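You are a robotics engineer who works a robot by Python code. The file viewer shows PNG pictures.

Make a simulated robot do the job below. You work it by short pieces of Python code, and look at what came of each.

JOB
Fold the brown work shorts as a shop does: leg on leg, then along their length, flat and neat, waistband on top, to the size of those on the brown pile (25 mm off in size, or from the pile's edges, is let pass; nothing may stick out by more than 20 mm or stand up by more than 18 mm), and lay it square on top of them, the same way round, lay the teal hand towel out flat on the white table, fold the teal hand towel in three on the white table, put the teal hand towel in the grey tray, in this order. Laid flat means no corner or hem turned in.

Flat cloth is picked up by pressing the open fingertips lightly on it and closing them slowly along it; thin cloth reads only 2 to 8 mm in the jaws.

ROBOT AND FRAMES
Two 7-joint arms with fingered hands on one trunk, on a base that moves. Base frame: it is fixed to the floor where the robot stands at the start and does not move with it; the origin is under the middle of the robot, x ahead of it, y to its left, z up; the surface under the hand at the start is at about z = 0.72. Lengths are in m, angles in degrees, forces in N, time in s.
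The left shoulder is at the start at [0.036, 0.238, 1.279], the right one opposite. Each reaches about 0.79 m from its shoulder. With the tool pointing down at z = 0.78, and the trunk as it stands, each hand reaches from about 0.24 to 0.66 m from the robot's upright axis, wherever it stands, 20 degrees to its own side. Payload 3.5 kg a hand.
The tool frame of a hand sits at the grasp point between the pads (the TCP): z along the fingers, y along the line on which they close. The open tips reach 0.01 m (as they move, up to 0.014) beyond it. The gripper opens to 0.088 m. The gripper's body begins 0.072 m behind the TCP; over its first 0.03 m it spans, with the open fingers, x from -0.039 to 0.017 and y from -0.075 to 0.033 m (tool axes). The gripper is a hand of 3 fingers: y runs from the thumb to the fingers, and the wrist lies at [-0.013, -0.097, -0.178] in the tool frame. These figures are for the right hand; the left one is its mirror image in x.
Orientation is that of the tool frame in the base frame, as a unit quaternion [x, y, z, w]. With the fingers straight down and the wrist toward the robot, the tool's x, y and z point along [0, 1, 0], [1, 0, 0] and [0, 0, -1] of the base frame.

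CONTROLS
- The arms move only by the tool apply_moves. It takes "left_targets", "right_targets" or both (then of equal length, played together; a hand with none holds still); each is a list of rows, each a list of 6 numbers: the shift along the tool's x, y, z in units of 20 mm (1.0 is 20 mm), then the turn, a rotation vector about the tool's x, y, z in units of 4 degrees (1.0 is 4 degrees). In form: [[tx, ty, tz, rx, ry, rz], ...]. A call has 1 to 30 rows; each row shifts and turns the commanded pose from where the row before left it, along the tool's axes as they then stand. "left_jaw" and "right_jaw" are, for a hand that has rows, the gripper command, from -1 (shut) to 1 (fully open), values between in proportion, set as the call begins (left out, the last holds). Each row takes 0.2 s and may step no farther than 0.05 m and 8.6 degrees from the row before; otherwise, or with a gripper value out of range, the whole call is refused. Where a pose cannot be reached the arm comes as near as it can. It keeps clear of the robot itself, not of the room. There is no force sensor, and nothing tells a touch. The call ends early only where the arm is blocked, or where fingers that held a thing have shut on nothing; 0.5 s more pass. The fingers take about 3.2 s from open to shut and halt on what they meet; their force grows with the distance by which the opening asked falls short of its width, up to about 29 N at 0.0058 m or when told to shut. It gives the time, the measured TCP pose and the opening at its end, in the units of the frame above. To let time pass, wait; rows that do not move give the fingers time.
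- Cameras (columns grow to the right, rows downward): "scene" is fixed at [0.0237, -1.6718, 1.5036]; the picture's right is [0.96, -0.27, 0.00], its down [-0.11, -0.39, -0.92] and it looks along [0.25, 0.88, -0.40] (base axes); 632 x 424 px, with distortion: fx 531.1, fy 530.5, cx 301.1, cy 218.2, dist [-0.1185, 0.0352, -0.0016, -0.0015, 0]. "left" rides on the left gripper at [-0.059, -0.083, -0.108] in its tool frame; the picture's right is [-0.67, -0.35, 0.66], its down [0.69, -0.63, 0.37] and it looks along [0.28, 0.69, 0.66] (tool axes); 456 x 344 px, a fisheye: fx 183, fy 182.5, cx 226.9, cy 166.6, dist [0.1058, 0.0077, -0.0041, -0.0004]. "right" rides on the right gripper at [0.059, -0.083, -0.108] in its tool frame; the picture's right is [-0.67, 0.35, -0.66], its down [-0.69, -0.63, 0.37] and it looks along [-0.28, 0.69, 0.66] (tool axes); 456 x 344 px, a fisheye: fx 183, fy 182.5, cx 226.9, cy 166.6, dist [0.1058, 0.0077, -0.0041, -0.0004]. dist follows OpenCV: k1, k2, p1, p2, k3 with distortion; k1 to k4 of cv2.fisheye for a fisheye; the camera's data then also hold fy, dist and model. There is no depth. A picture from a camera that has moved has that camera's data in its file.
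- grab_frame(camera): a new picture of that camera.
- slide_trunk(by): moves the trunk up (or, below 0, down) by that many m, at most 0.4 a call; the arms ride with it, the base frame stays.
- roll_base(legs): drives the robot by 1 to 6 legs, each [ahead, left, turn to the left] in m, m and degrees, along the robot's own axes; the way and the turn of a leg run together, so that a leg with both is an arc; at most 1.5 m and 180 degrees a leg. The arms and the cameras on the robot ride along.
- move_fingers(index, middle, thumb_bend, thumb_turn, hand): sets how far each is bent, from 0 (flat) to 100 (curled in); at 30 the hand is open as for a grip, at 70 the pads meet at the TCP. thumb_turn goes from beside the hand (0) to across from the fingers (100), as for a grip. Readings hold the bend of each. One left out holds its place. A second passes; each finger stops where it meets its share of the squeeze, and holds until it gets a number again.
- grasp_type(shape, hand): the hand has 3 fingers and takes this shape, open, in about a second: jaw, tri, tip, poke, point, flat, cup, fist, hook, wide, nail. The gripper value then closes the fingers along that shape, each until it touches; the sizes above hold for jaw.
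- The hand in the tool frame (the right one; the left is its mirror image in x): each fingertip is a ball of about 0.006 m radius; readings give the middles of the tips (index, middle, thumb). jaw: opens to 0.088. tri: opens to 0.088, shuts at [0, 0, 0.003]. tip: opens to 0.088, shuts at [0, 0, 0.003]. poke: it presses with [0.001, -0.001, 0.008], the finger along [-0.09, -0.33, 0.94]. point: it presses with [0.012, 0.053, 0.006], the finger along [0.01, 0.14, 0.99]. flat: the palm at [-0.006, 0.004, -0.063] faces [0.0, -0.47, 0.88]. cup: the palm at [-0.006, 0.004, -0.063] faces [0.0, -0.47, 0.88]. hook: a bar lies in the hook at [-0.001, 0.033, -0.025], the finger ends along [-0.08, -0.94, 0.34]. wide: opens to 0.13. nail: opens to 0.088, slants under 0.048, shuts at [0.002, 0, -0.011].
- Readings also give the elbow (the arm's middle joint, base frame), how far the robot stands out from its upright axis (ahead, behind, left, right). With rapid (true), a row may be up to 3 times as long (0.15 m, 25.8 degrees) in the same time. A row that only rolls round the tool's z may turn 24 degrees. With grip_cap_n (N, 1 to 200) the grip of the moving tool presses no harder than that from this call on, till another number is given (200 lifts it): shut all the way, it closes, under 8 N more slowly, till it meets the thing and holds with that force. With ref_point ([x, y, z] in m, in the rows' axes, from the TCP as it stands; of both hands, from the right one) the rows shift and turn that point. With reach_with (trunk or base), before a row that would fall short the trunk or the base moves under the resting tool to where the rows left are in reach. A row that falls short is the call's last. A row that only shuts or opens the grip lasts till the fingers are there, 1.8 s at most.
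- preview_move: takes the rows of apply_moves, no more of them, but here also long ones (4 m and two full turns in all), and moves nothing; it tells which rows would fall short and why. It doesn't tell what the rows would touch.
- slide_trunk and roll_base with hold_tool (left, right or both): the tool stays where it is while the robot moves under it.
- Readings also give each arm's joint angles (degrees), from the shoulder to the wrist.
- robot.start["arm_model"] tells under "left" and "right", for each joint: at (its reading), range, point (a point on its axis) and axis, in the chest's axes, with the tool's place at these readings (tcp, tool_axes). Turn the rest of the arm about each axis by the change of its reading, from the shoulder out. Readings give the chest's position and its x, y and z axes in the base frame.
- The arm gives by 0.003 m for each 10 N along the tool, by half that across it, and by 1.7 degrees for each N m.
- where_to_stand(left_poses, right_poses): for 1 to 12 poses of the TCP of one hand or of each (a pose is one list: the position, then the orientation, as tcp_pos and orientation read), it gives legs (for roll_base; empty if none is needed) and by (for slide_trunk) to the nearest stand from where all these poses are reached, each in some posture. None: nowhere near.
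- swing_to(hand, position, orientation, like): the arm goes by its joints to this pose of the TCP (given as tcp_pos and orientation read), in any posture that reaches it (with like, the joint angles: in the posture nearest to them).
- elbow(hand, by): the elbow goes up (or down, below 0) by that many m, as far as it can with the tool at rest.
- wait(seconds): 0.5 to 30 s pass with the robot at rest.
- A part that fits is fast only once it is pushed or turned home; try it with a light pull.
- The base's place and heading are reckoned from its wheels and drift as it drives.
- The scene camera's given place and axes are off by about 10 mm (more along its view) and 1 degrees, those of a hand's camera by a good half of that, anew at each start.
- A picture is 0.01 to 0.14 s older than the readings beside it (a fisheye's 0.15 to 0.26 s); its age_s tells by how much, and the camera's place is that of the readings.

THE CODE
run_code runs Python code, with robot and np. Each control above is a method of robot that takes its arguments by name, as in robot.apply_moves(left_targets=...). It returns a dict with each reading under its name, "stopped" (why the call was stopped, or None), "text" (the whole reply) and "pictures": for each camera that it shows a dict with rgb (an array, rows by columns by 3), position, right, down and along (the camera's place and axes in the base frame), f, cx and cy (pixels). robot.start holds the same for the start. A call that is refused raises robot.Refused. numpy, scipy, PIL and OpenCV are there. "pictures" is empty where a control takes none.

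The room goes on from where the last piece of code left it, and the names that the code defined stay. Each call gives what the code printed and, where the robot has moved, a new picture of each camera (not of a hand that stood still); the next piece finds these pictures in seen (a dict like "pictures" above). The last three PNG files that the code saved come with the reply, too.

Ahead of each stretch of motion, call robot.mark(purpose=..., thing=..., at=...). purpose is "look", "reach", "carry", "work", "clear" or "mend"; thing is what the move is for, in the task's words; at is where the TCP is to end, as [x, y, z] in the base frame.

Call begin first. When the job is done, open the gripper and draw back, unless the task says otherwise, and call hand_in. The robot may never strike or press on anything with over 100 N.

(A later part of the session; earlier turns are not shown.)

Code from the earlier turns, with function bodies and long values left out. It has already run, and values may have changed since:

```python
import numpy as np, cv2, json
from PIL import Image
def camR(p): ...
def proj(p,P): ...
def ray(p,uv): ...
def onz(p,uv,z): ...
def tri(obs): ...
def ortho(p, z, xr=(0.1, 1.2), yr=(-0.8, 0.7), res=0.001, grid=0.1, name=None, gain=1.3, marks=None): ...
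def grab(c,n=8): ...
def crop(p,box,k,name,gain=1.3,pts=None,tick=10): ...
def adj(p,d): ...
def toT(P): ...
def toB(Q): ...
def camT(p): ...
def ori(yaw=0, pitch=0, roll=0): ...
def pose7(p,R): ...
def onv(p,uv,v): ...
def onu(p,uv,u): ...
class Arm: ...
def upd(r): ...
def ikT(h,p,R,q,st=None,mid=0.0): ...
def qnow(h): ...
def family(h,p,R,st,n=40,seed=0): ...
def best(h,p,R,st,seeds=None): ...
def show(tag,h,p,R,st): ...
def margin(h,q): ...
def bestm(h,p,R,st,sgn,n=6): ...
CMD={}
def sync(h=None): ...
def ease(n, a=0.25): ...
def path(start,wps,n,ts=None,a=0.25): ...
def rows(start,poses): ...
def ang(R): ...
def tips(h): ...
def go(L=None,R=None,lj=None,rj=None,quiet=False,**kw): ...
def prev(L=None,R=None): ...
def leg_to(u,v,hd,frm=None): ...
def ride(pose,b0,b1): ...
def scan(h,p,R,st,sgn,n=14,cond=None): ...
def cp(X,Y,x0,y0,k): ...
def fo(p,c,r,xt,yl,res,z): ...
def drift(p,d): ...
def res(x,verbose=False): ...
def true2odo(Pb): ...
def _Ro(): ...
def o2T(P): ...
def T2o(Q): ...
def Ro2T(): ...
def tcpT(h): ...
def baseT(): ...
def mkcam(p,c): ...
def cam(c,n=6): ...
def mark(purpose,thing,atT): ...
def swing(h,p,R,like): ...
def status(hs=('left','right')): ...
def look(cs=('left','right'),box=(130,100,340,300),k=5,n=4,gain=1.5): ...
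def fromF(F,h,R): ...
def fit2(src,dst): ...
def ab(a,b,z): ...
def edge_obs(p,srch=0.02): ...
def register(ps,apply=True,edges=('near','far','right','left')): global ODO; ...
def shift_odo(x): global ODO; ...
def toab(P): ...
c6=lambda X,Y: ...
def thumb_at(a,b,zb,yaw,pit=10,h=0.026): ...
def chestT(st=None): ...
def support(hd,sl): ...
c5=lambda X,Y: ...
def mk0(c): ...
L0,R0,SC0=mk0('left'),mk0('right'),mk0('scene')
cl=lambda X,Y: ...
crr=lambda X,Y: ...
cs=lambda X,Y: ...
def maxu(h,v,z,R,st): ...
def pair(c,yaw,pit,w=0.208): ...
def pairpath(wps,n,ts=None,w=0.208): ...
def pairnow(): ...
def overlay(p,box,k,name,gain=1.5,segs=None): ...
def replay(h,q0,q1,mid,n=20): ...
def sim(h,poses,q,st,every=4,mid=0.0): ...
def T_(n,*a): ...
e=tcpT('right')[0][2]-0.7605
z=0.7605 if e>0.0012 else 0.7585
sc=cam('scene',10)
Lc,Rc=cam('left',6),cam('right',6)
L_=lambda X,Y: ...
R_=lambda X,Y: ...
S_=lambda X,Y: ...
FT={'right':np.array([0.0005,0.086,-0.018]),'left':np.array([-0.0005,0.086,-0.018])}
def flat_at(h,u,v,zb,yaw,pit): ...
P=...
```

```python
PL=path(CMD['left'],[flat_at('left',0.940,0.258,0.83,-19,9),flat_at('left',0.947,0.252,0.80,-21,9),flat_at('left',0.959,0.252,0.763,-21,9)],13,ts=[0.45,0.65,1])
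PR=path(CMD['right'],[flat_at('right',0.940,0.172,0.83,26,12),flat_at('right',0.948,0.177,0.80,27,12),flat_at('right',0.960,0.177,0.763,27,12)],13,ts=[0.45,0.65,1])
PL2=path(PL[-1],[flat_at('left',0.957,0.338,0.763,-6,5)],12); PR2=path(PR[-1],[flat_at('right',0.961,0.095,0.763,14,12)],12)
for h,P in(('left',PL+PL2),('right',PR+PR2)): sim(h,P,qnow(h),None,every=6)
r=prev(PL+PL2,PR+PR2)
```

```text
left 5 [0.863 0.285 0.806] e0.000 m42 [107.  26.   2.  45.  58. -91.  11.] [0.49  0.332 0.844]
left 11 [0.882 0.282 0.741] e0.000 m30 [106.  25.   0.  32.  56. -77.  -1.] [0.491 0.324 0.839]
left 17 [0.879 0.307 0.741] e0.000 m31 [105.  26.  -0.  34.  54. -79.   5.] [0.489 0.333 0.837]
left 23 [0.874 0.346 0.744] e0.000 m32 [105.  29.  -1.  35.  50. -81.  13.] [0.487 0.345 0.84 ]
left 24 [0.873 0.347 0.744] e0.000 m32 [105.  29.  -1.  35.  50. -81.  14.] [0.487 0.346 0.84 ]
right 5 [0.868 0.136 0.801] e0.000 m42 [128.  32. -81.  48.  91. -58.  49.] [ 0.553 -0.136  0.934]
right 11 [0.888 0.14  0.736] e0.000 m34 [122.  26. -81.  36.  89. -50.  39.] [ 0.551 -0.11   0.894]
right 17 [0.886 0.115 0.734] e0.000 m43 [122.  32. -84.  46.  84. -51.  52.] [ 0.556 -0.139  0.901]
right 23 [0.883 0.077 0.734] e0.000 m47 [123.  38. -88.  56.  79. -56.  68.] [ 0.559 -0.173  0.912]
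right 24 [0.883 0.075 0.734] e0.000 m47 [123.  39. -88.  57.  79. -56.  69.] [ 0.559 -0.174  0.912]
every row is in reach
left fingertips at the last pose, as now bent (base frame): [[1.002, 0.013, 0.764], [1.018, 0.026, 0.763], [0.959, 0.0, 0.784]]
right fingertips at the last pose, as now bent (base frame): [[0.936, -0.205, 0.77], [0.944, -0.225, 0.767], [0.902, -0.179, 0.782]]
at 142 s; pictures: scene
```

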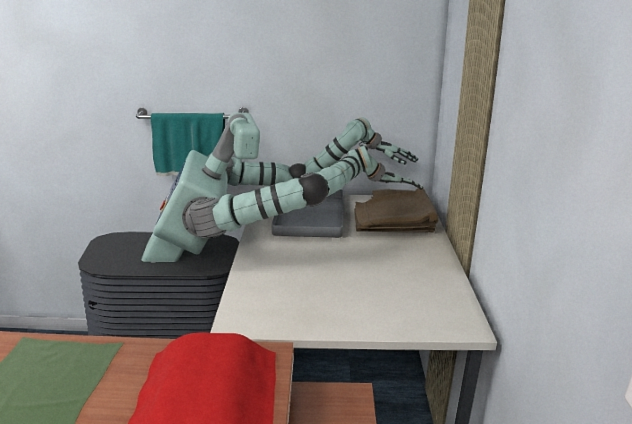

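```python
PL=path(CMD['left'],[flat_at('left',0.940,0.258,0.83,-19,9),flat_at('left',0.947,0.252,0.80,-21,9),flat_at('left',0.959,0.252,0.7665,-21,9)],13,ts=[0.45,0.65,1])
PR=path(CMD['right'],[flat_at('right',0.940,0.172,0.83,26,12),flat_at('right',0.948,0.177,0.80,27,12),flat_at('right',0.960,0.177,0.7645,27,12)],13,ts=[0.45,0.65,1])
go(PL,PR); print(tips('left'),tips('right'))
sc=cam('scene',10); crop(sc,(340,165,450,245),11,'s.png',1.6)
Lc,Rc=cam('left',6),cam('right',6); crop(Lc,(130,20,456,344),4,'left.png',1.6,tick=20); crop(Rc,(0,20,326,344),4,'right.png',1.6,tick=20)
```

```text
left tcp [0.8822 0.2821 0.7392] [-21.2   9.   -0. ] err mm [-0.3  0.2 -2.9] gap 0.0806 bend [1.0, 0.0, 32.0, 0.0] 
    q [105.7, 24.9, 0.9, 33.8, 56.1, -78.0, -1.0] elb [0.487 0.324 0.838]
right tcp [0.89   0.1412 0.7348] [26.9 12.  -0. ] err mm [ 1.3  1.1 -1. ] gap 0.0806 bend [0.0, 0.0, 32.0, 0.0] 
    q [121.5, 25.0, -78.3, 34.8, 88.2, -50.6, 38.2] elb [ 0.546 -0.108  0.894]
t 146.1 base [0.0368 0.019  7.8512] chest z 0.8869 trunk [-0.002, 0.453] out [0.96, 0.26, 0.3, 0.3]
[[0.9499 0.2462 0.7711]
 [0.9664 0.2598 0.7699]
 [0.9076 0.2363 0.7853]] [[0.9521 0.1844 0.7725]
 [0.9685 0.1706 0.7708]
 [0.9084 0.1889 0.7832]]
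at 146 s; pictures: scene, right, left, s.png, left.png, right.png
```

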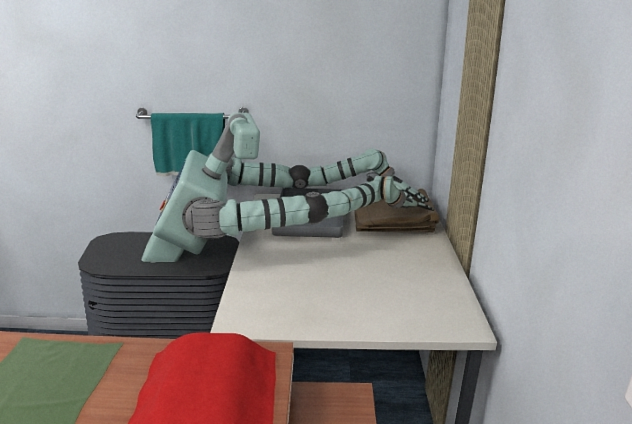

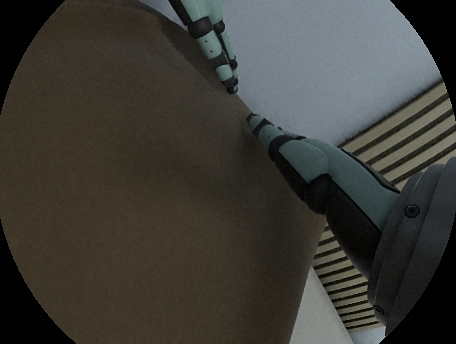

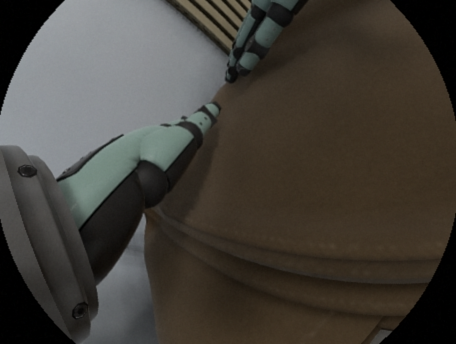

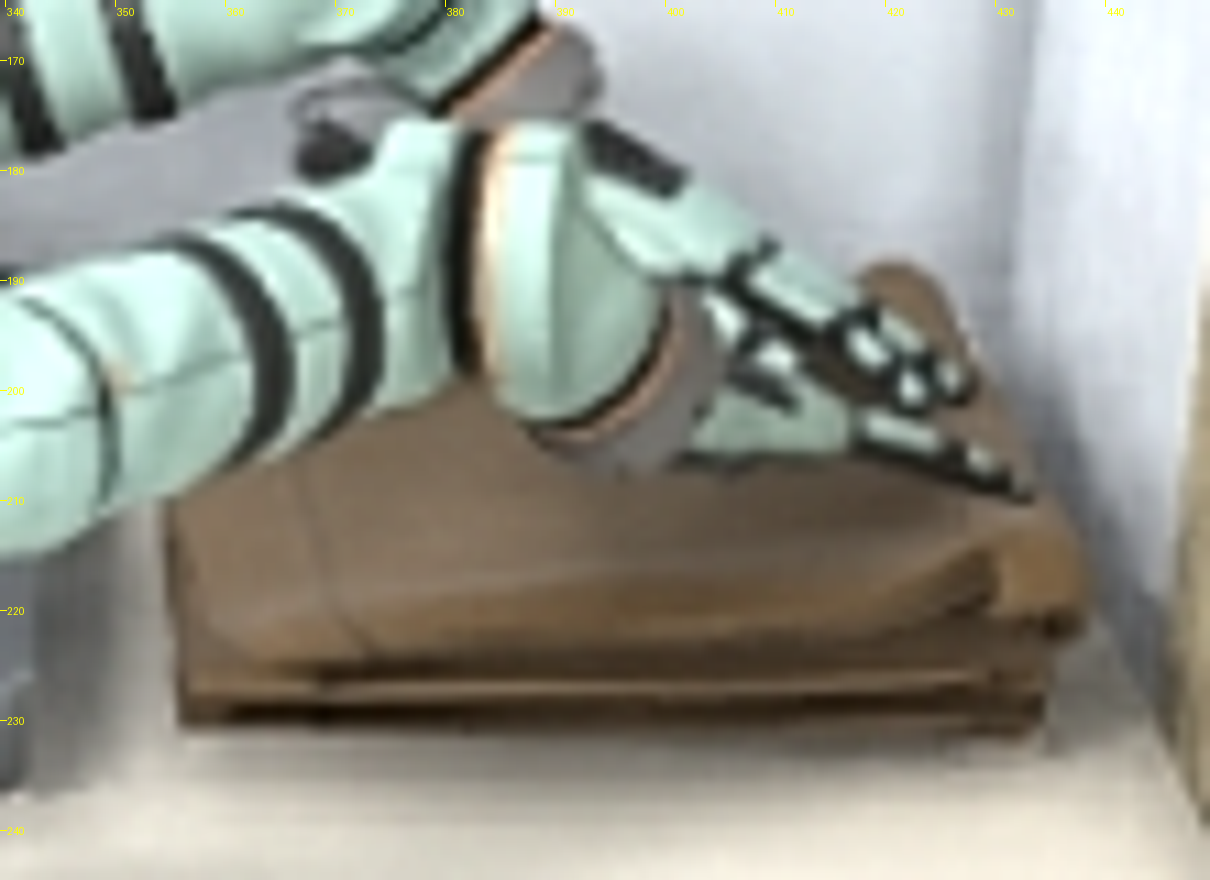

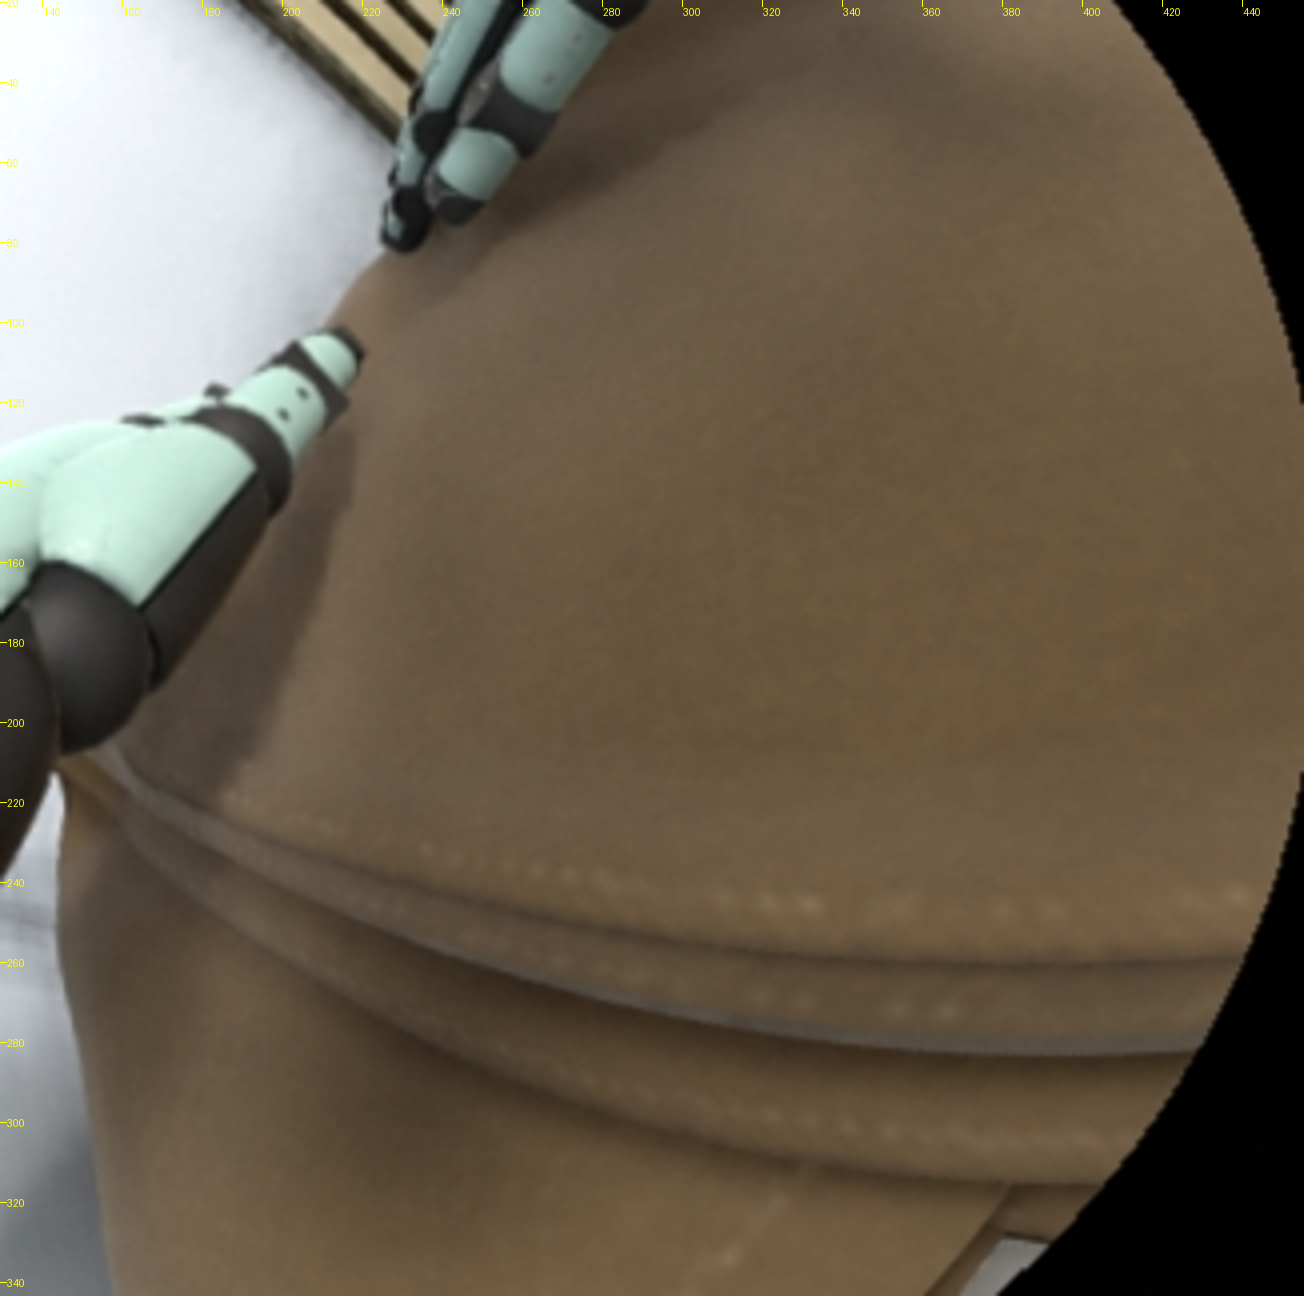

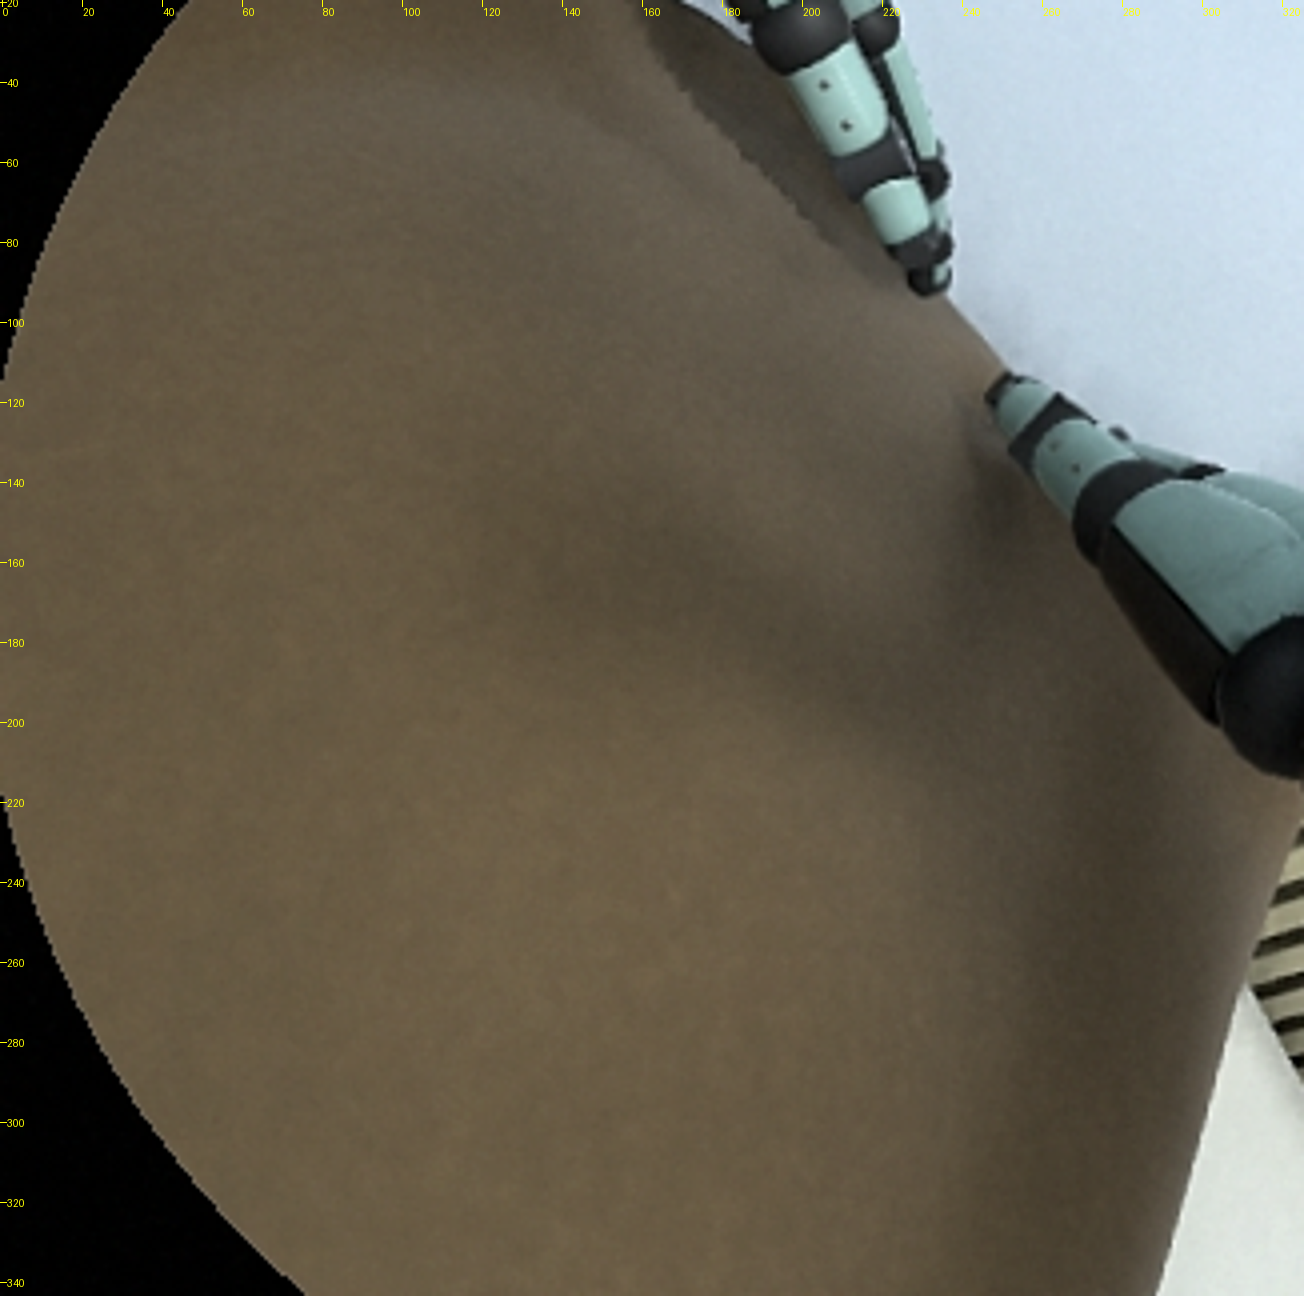

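```python
PL2=path(CMD['left'],[flat_at('left',0.955,0.336,0.7655,-6,5)],12); PR2=path(CMD['right'],[flat_at('right',0.960,0.098,0.7640,14,12)],12)
go(PL2,PR2); print(tips('left'),tips('right'))
sc=cam('scene',10); crop(sc,(340,165,450,245),11,'s.png',1.6)
Lc,Rc=cam('left',6),cam('right',6); crop(Lc,(130,20,456,344),4,'left.png',1.6,tick=20); crop(Rc,(0,20,326,344),4,'right.png',1.6,tick=20)
```

```text
left tcp [0.8713 0.346  0.7451] [-6.2  5.2  0.2] err mm [-0.1  0.7 -1.8] gap 0.0806 bend [1.0, 1.0, 32.0, 0.0] 
    q [103.7, 29.1, 0.2, 39.3, 50.2, -84.5, 15.7] elb [0.482 0.347 0.832]
right tcp [0.8823 0.0784 0.7345] [13.9 11.8 -0.1] err mm [ 0.2  0.3 -0.8] gap 0.0806 bend [1.0, 0.0, 32.0, 0.0] 
    q [123.6, 38.6, -87.7, 57.1, 79.0, -57.8, 69.9] elb [ 0.555 -0.174  0.915]
t 149.0 base [0.0368 0.019  7.8512] chest z 0.8853 trunk [-0.002, 0.453] out [0.97, 0.26, 0.32, 0.34]
[[0.9479 0.3285 0.7718]
 [0.9581 0.3462 0.768 ]
 [0.9106 0.3079 0.7882]] [[0.952  0.106  0.7704]
 [0.9657 0.0894 0.7683]
 [0.9112 0.1208 0.7828]]
at 149 s; pictures: scene, right, left, s.png, left.png, right.png
```

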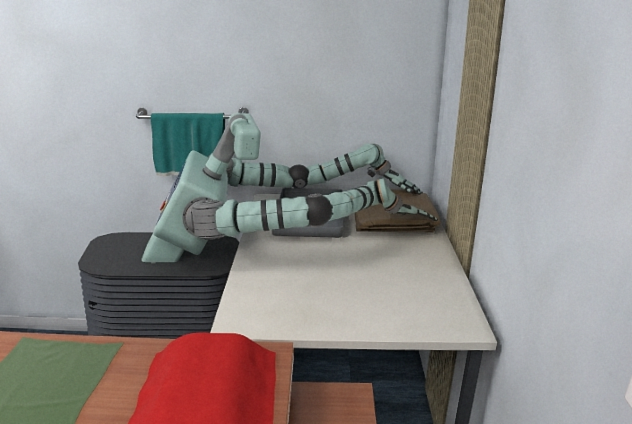

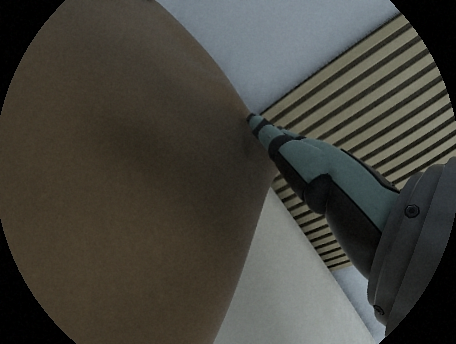

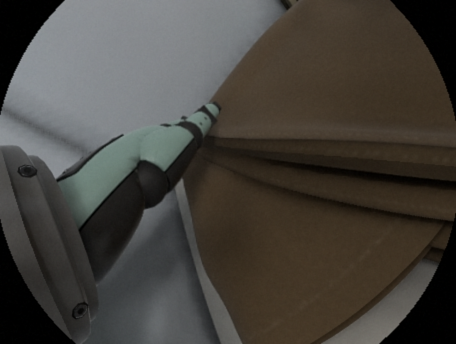

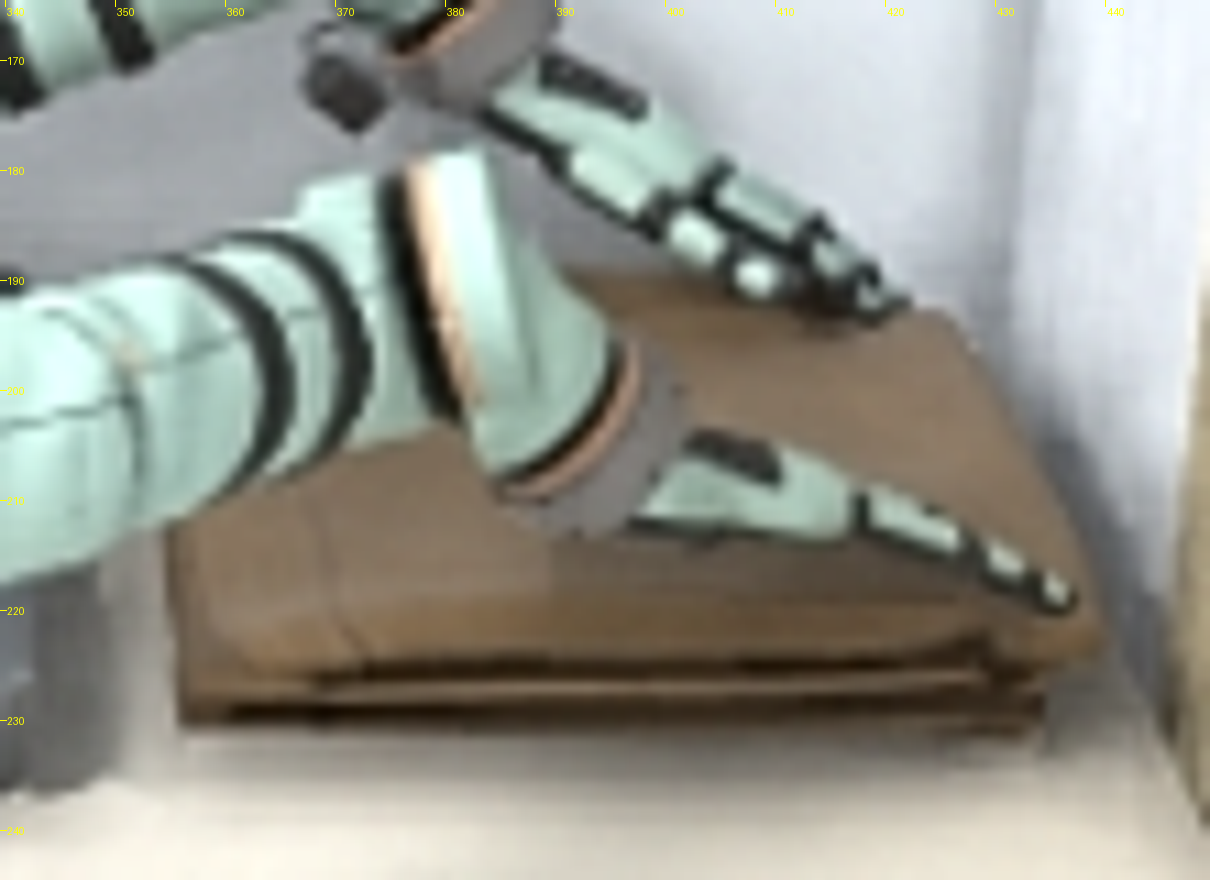

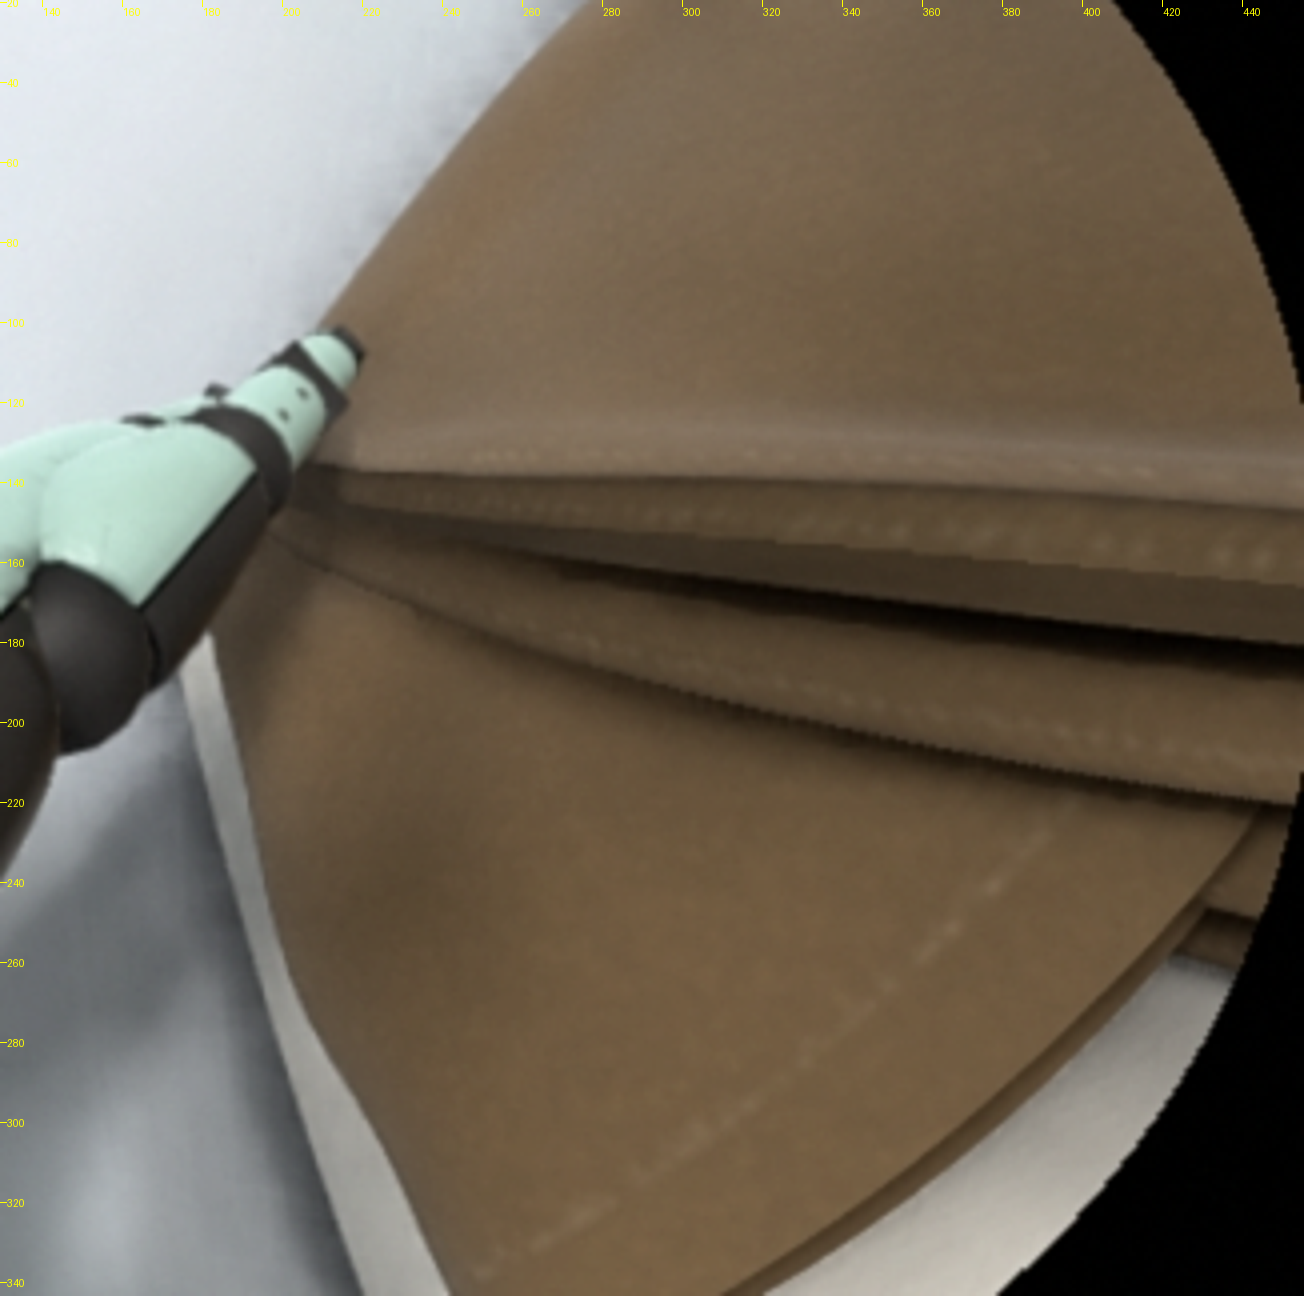

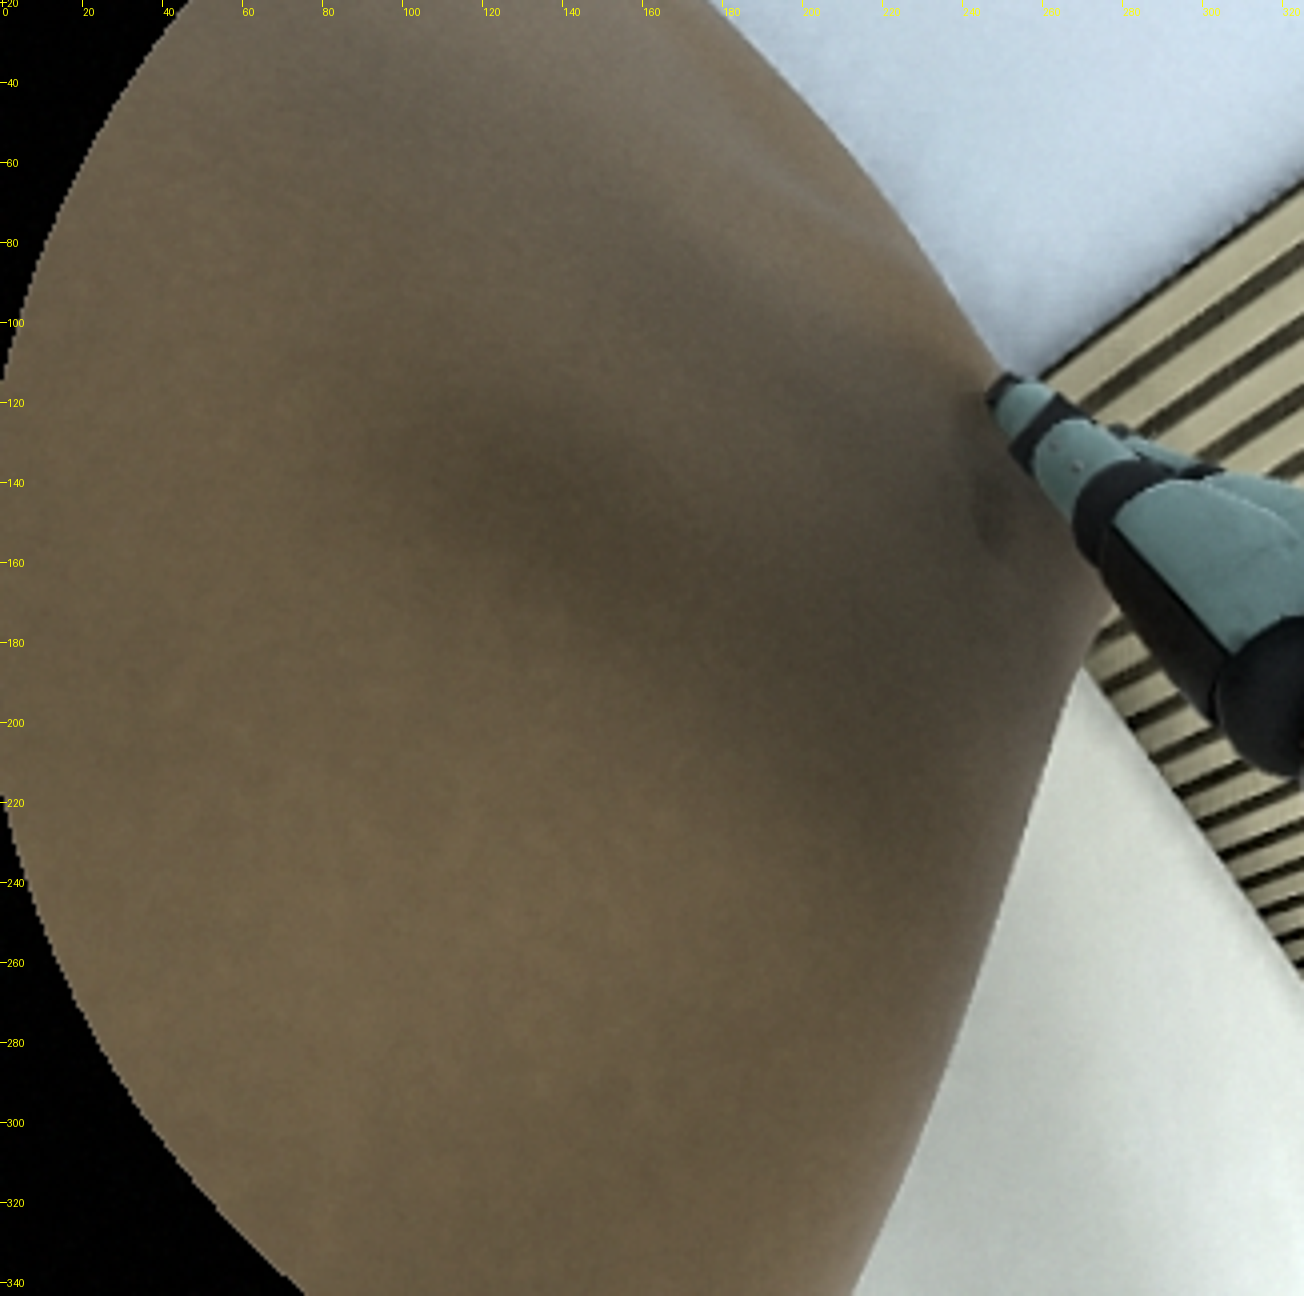

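```python
PL=path(CMD['left'],[flat_at('left',0.956,0.336,0.7615,-6,5)],2); PR=path(CMD['right'],[flat_at('right',0.960,0.098,0.7595,14,12)],2)
PL+=[PL[-1]]; PR+=[PR[-1]]
PL+=path(PL[-1],[flat_at('left',0.95,0.334,0.80,-5,7),(np.array([0.83,0.322,0.89]),ori(0,12))],10,ts=[0.35,1]); PR+=path(PR[-1],[flat_at('right',0.955,0.098,0.80,13,12),(np.array([0.80,0.09,0.87]),ori(6,10))],10,ts=[0.35,1])
sim('left',PL,qnow('left'),None,every=4)
go(PL,PR)
sc=cam('scene',12); crop(sc,(340,175,450,245),12,'s.png',1.6)
Lc,Rc=cam('left',8),cam('right',8); crop(Lc,(220,30,456,344),5,'left.png',1.7,tick=20); crop(Rc,(0,30,260,344),5,'right.png',1.7,tick=20)
```

```text
left 3 [0.872 0.345 0.745] e0.000 m34 [105.  29.  -0.  37.  49. -83.  15.] [0.487 0.346 0.834]
left 7 [0.862 0.339 0.799] e0.000 m45 [104.  29.   1.  48.  50. -92.  24.] [0.486 0.349 0.833]
left 11 [0.833 0.323 0.883] e0.000 m51 [ 107.   29.    3.   61.   52. -108.   38.] [0.489 0.344 0.845]
left 12 [0.83  0.322 0.89 ] e0.000 m51 [ 107.   29.    4.   62.   52. -109.   38.] [0.489 0.343 0.847]
left tcp [0.8301 0.3222 0.8885] [ 0.1 11.8 -0. ] err mm [ 0.1  0.2 -1.5] gap 0.0 bend [0.0, 0.0, 32.0, 0.0] 
    q [107.0, 28.4, 4.3, 62.7, 52.3, -110.1, 38.7] elb [0.485 0.341 0.849]
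right tcp [0.7999 0.0904 0.8688] [5.9 9.9 0. ] err mm [-0.1  0.4 -1.2] gap 0.0 bend [0.0, 1.0, 32.0, 0.0] 
    q [140.0, 44.3, -87.5, 73.7, 94.8, -85.0, 91.3] elb [ 0.532 -0.187  1.005]
t 152.8 base [0.0368 0.019  7.8512] chest z 0.8857 trunk [-0.002, 0.453] out [0.92, 0.26, 0.32, 0.34]
at 153 s; pictures: scene, right, left, s.png, left.png, right.png
```

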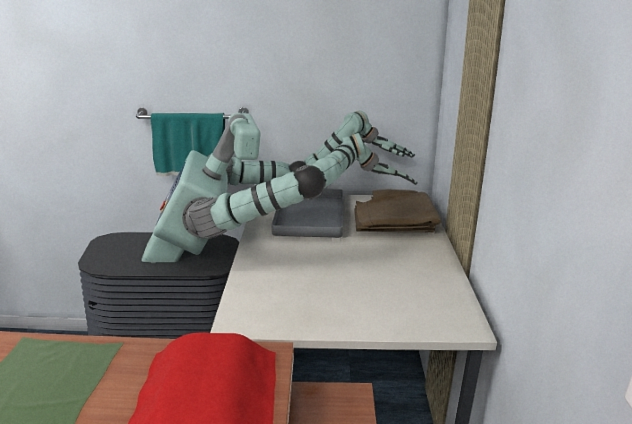

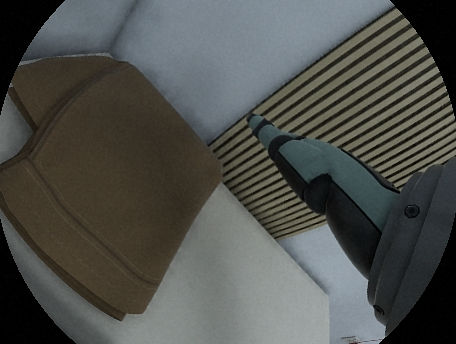

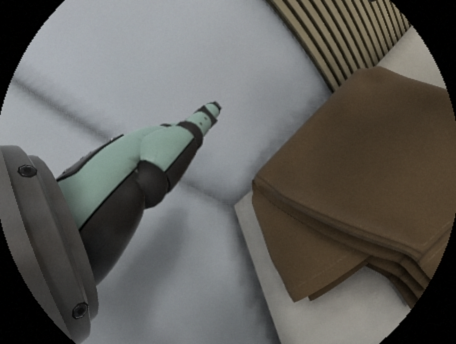

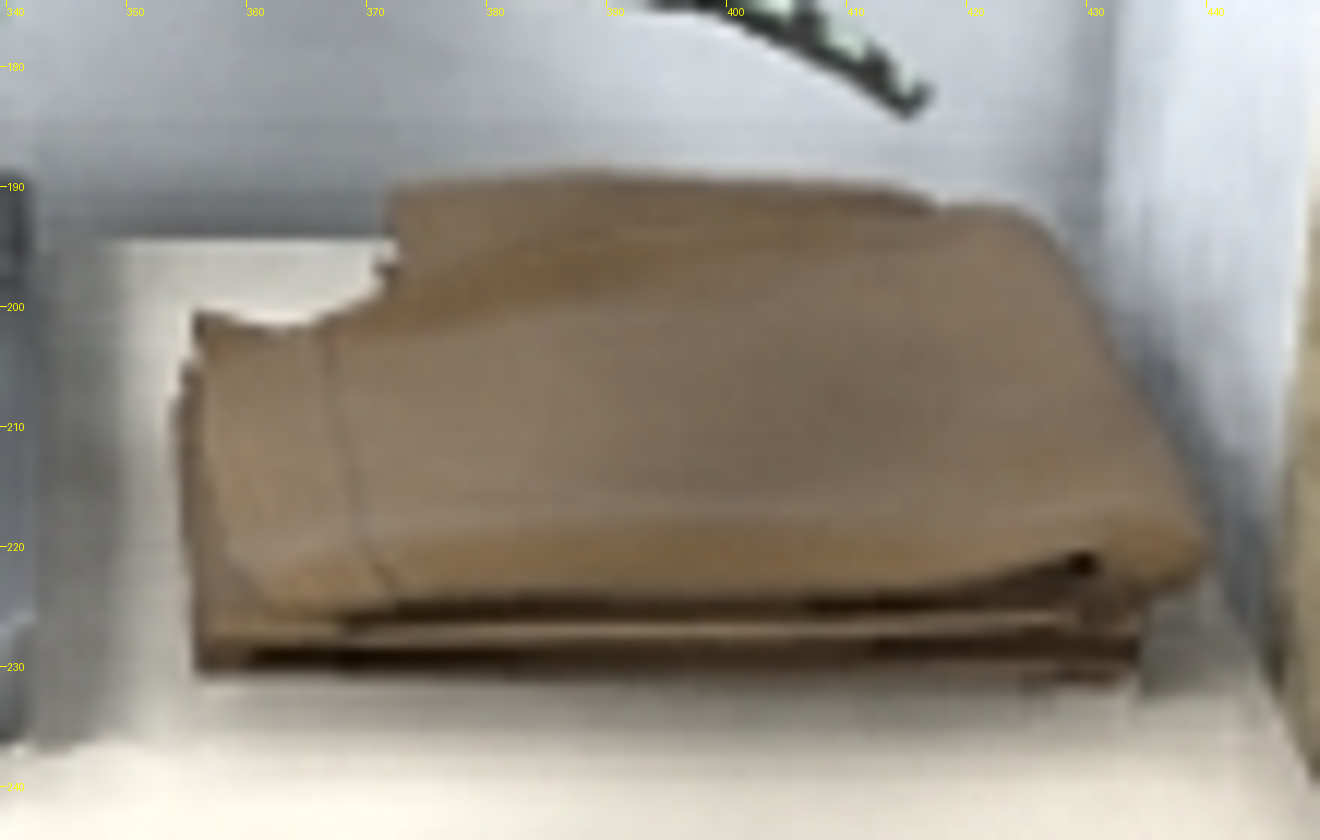

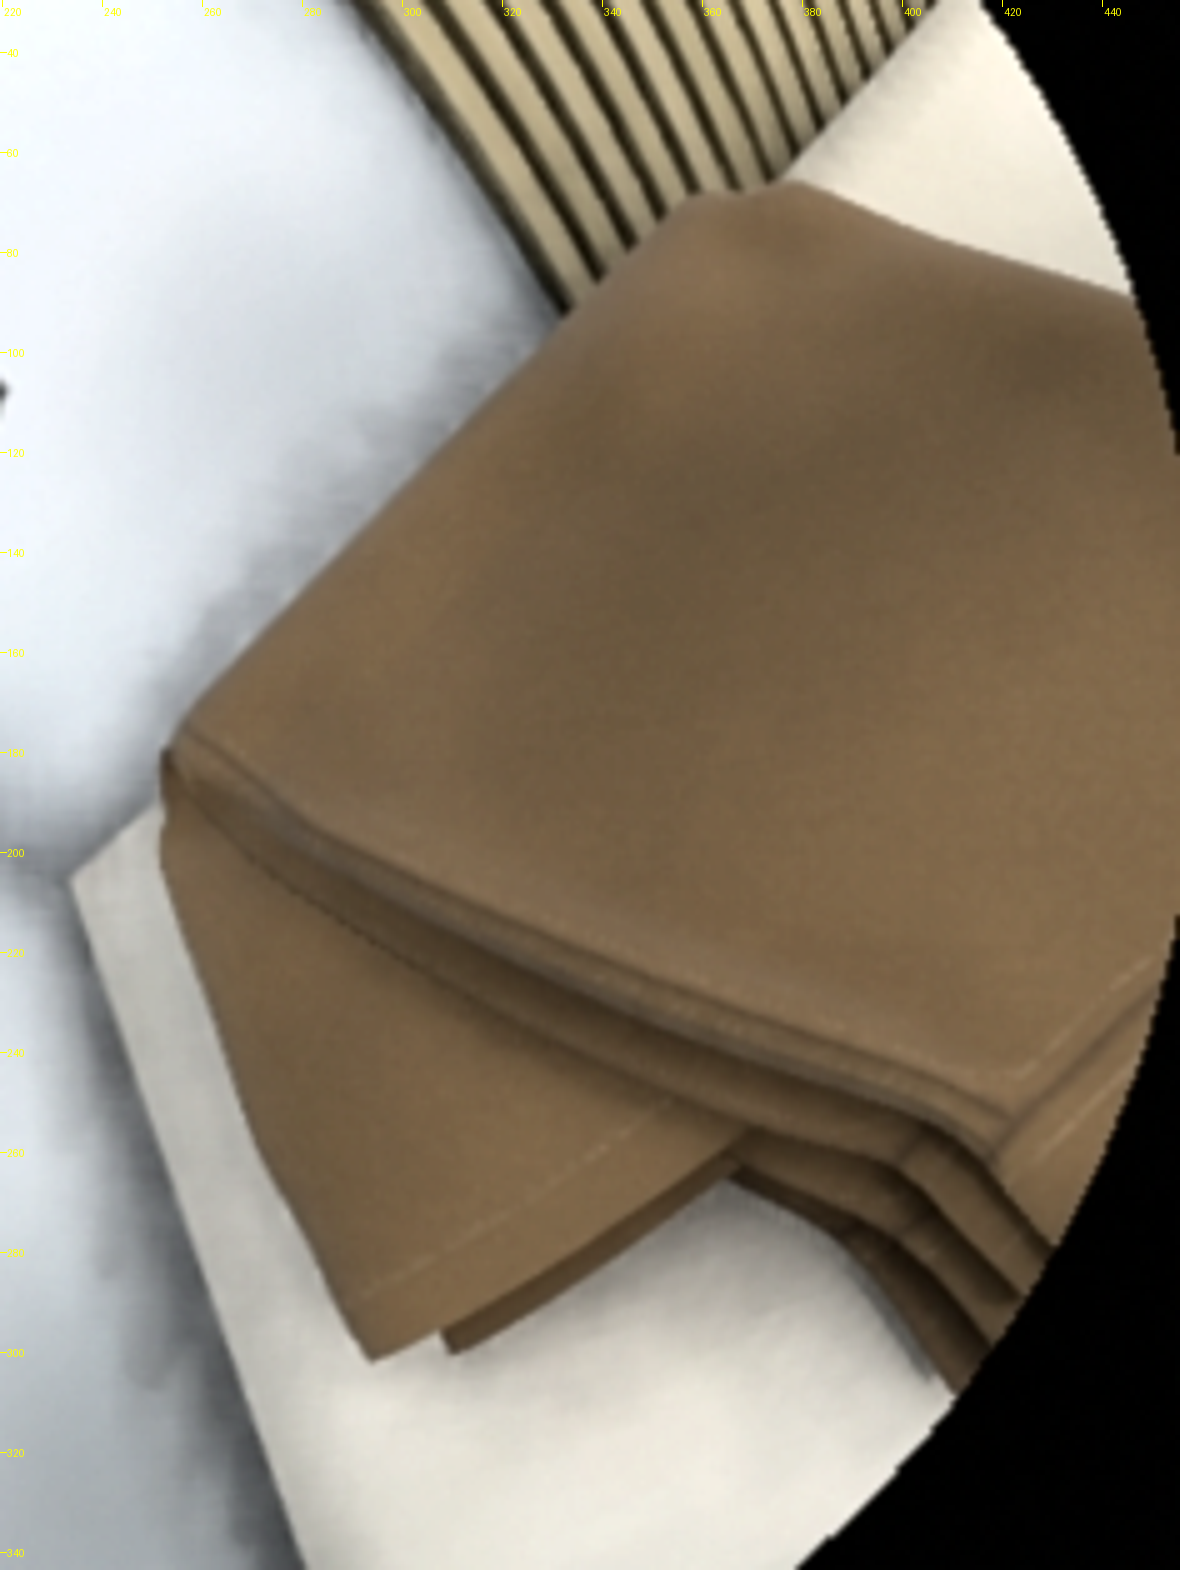

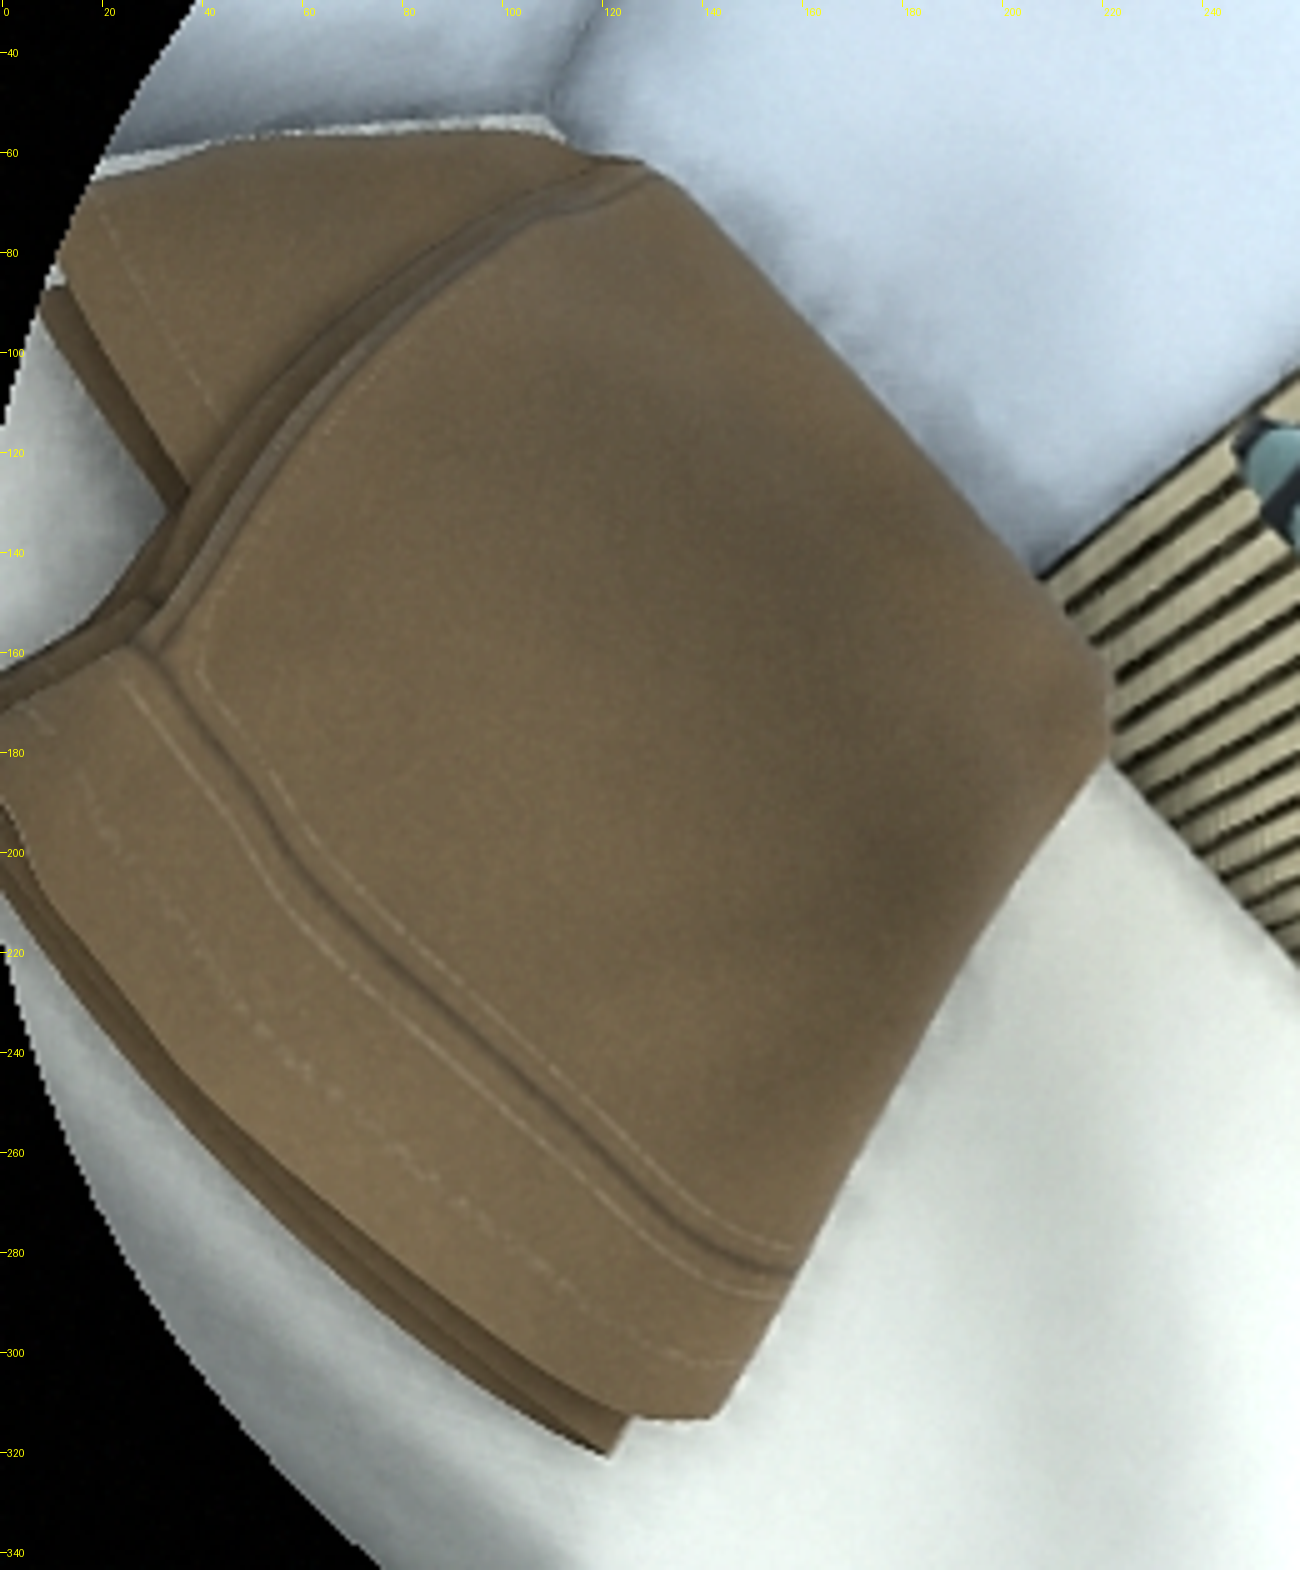

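```python
L_=lambda X,Y:(Lc,cp(X,Y,220,30,5)); R_=lambda X,Y:(Rc,cp(X,Y,0,30,5)); S_=lambda X,Y:(sc,cp(X,Y,340,175,12))
T_('far left seam top',L_(186,722),R_(655,172))
T_('seam kink',L_(322,828),R_(535,220))
T_('waist seam/side',L_(1012,1118),R_(160,652))
T_('far right a',L_(700,192),R_(1105,675))
T_('far right b',L_(795,181),R_(1110,755))
T_('waist seam at fold',R_(795,1275),S_(385,578))
T_('waist corner R',R_(715,1417),S_(275,605))
T_('pile corner R',R_(612,1456),S_(200,632))
T_('hem corner',L_(372,1361),S_(392,188))
T_('leg side bulge',L_(262,1160),S_(590,172),R_(215,142))
for nm,X,Y,v in(('far tip R',1212,560,0.085),('far tip R',1212,560,0.10),('far tip L',1045,230,0.33),('roll top',700,515,0.095),('roll top',700,515,0.105),('waist L top',198,312,0.25),('waist mid',203,420,0.17)):
    print(nm,onv(sc,cp(X,Y,340,175,12),v))
# pile as at the start for comparison
for nm,X,Y,v in(('pile FR',1148,610,0.079),): print(nm,onv(sc,cp(X,Y,340,175,12),v))
I1=ortho(Rc,0.77,(0.66,1.03),(0.02,0.42),0.0005,0.05,None,1.8); I2=ortho(Lc,0.77,(0.66,1.03),(0.02,0.42),0.0005,0.05,None,1.8)
I=Image.new('RGB',(I1.width*2,I1.height)); I.paste(I2,(0,0)); I.paste(I1,(I1.width,0)); I.save('o.png')
crop(SC0,(340,175,450,245),12,'s0.png',1.6)
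```

```text
far left seam top [0.9614 0.3355 0.7779] [ 0.5  1.3  1.3 -0.4]
seam kink [0.8886 0.3153 0.7819] [-0.1  0.1  0.1  0.1]
waist seam/side [0.7411 0.2413 0.7742] [ 0.1  0.5  0.5 -0. ]
far right a [0.9662 0.0891 0.7781] [ 0.6  1.2  1.1 -0.4]
far right b [0.9462 0.068  0.7699] [ 0.5  1.1  0.9 -0.4]
waist seam at fold [0.7464 0.0683 0.7644] [ 0.2  0.  -0.   0. ]
waist corner R [0.7151 0.0644 0.7574] [ 0.5 -0.4 -0.2  0. ]
pile corner R [0.6968 0.0738 0.7444] [-0.6  1.   0.3  0. ]
hem corner [0.7729 0.3739 0.7645] [-0.2 -0.9 -0.3  0. ]
leg side bulge [0.8322 0.3834 0.7642] [-2.4 -0.6 -1.8  0.7  4.1 -0.4]
far tip R [[0.9828 0.085  0.7659]]
far tip R [[0.9865 0.1    0.7591]]
far tip L [[0.9781 0.33   0.7701]]
roll top [[0.8378 0.095  0.7733]]
roll top [[0.8393 0.105  0.7689]]
waist L top [[0.7038 0.25   0.7705]]
waist mid [[0.7009 0.17   0.7686]]
pile FR [[0.9647 0.079  0.7528]]
at 153 s; pictures: o.png, s0.png
```

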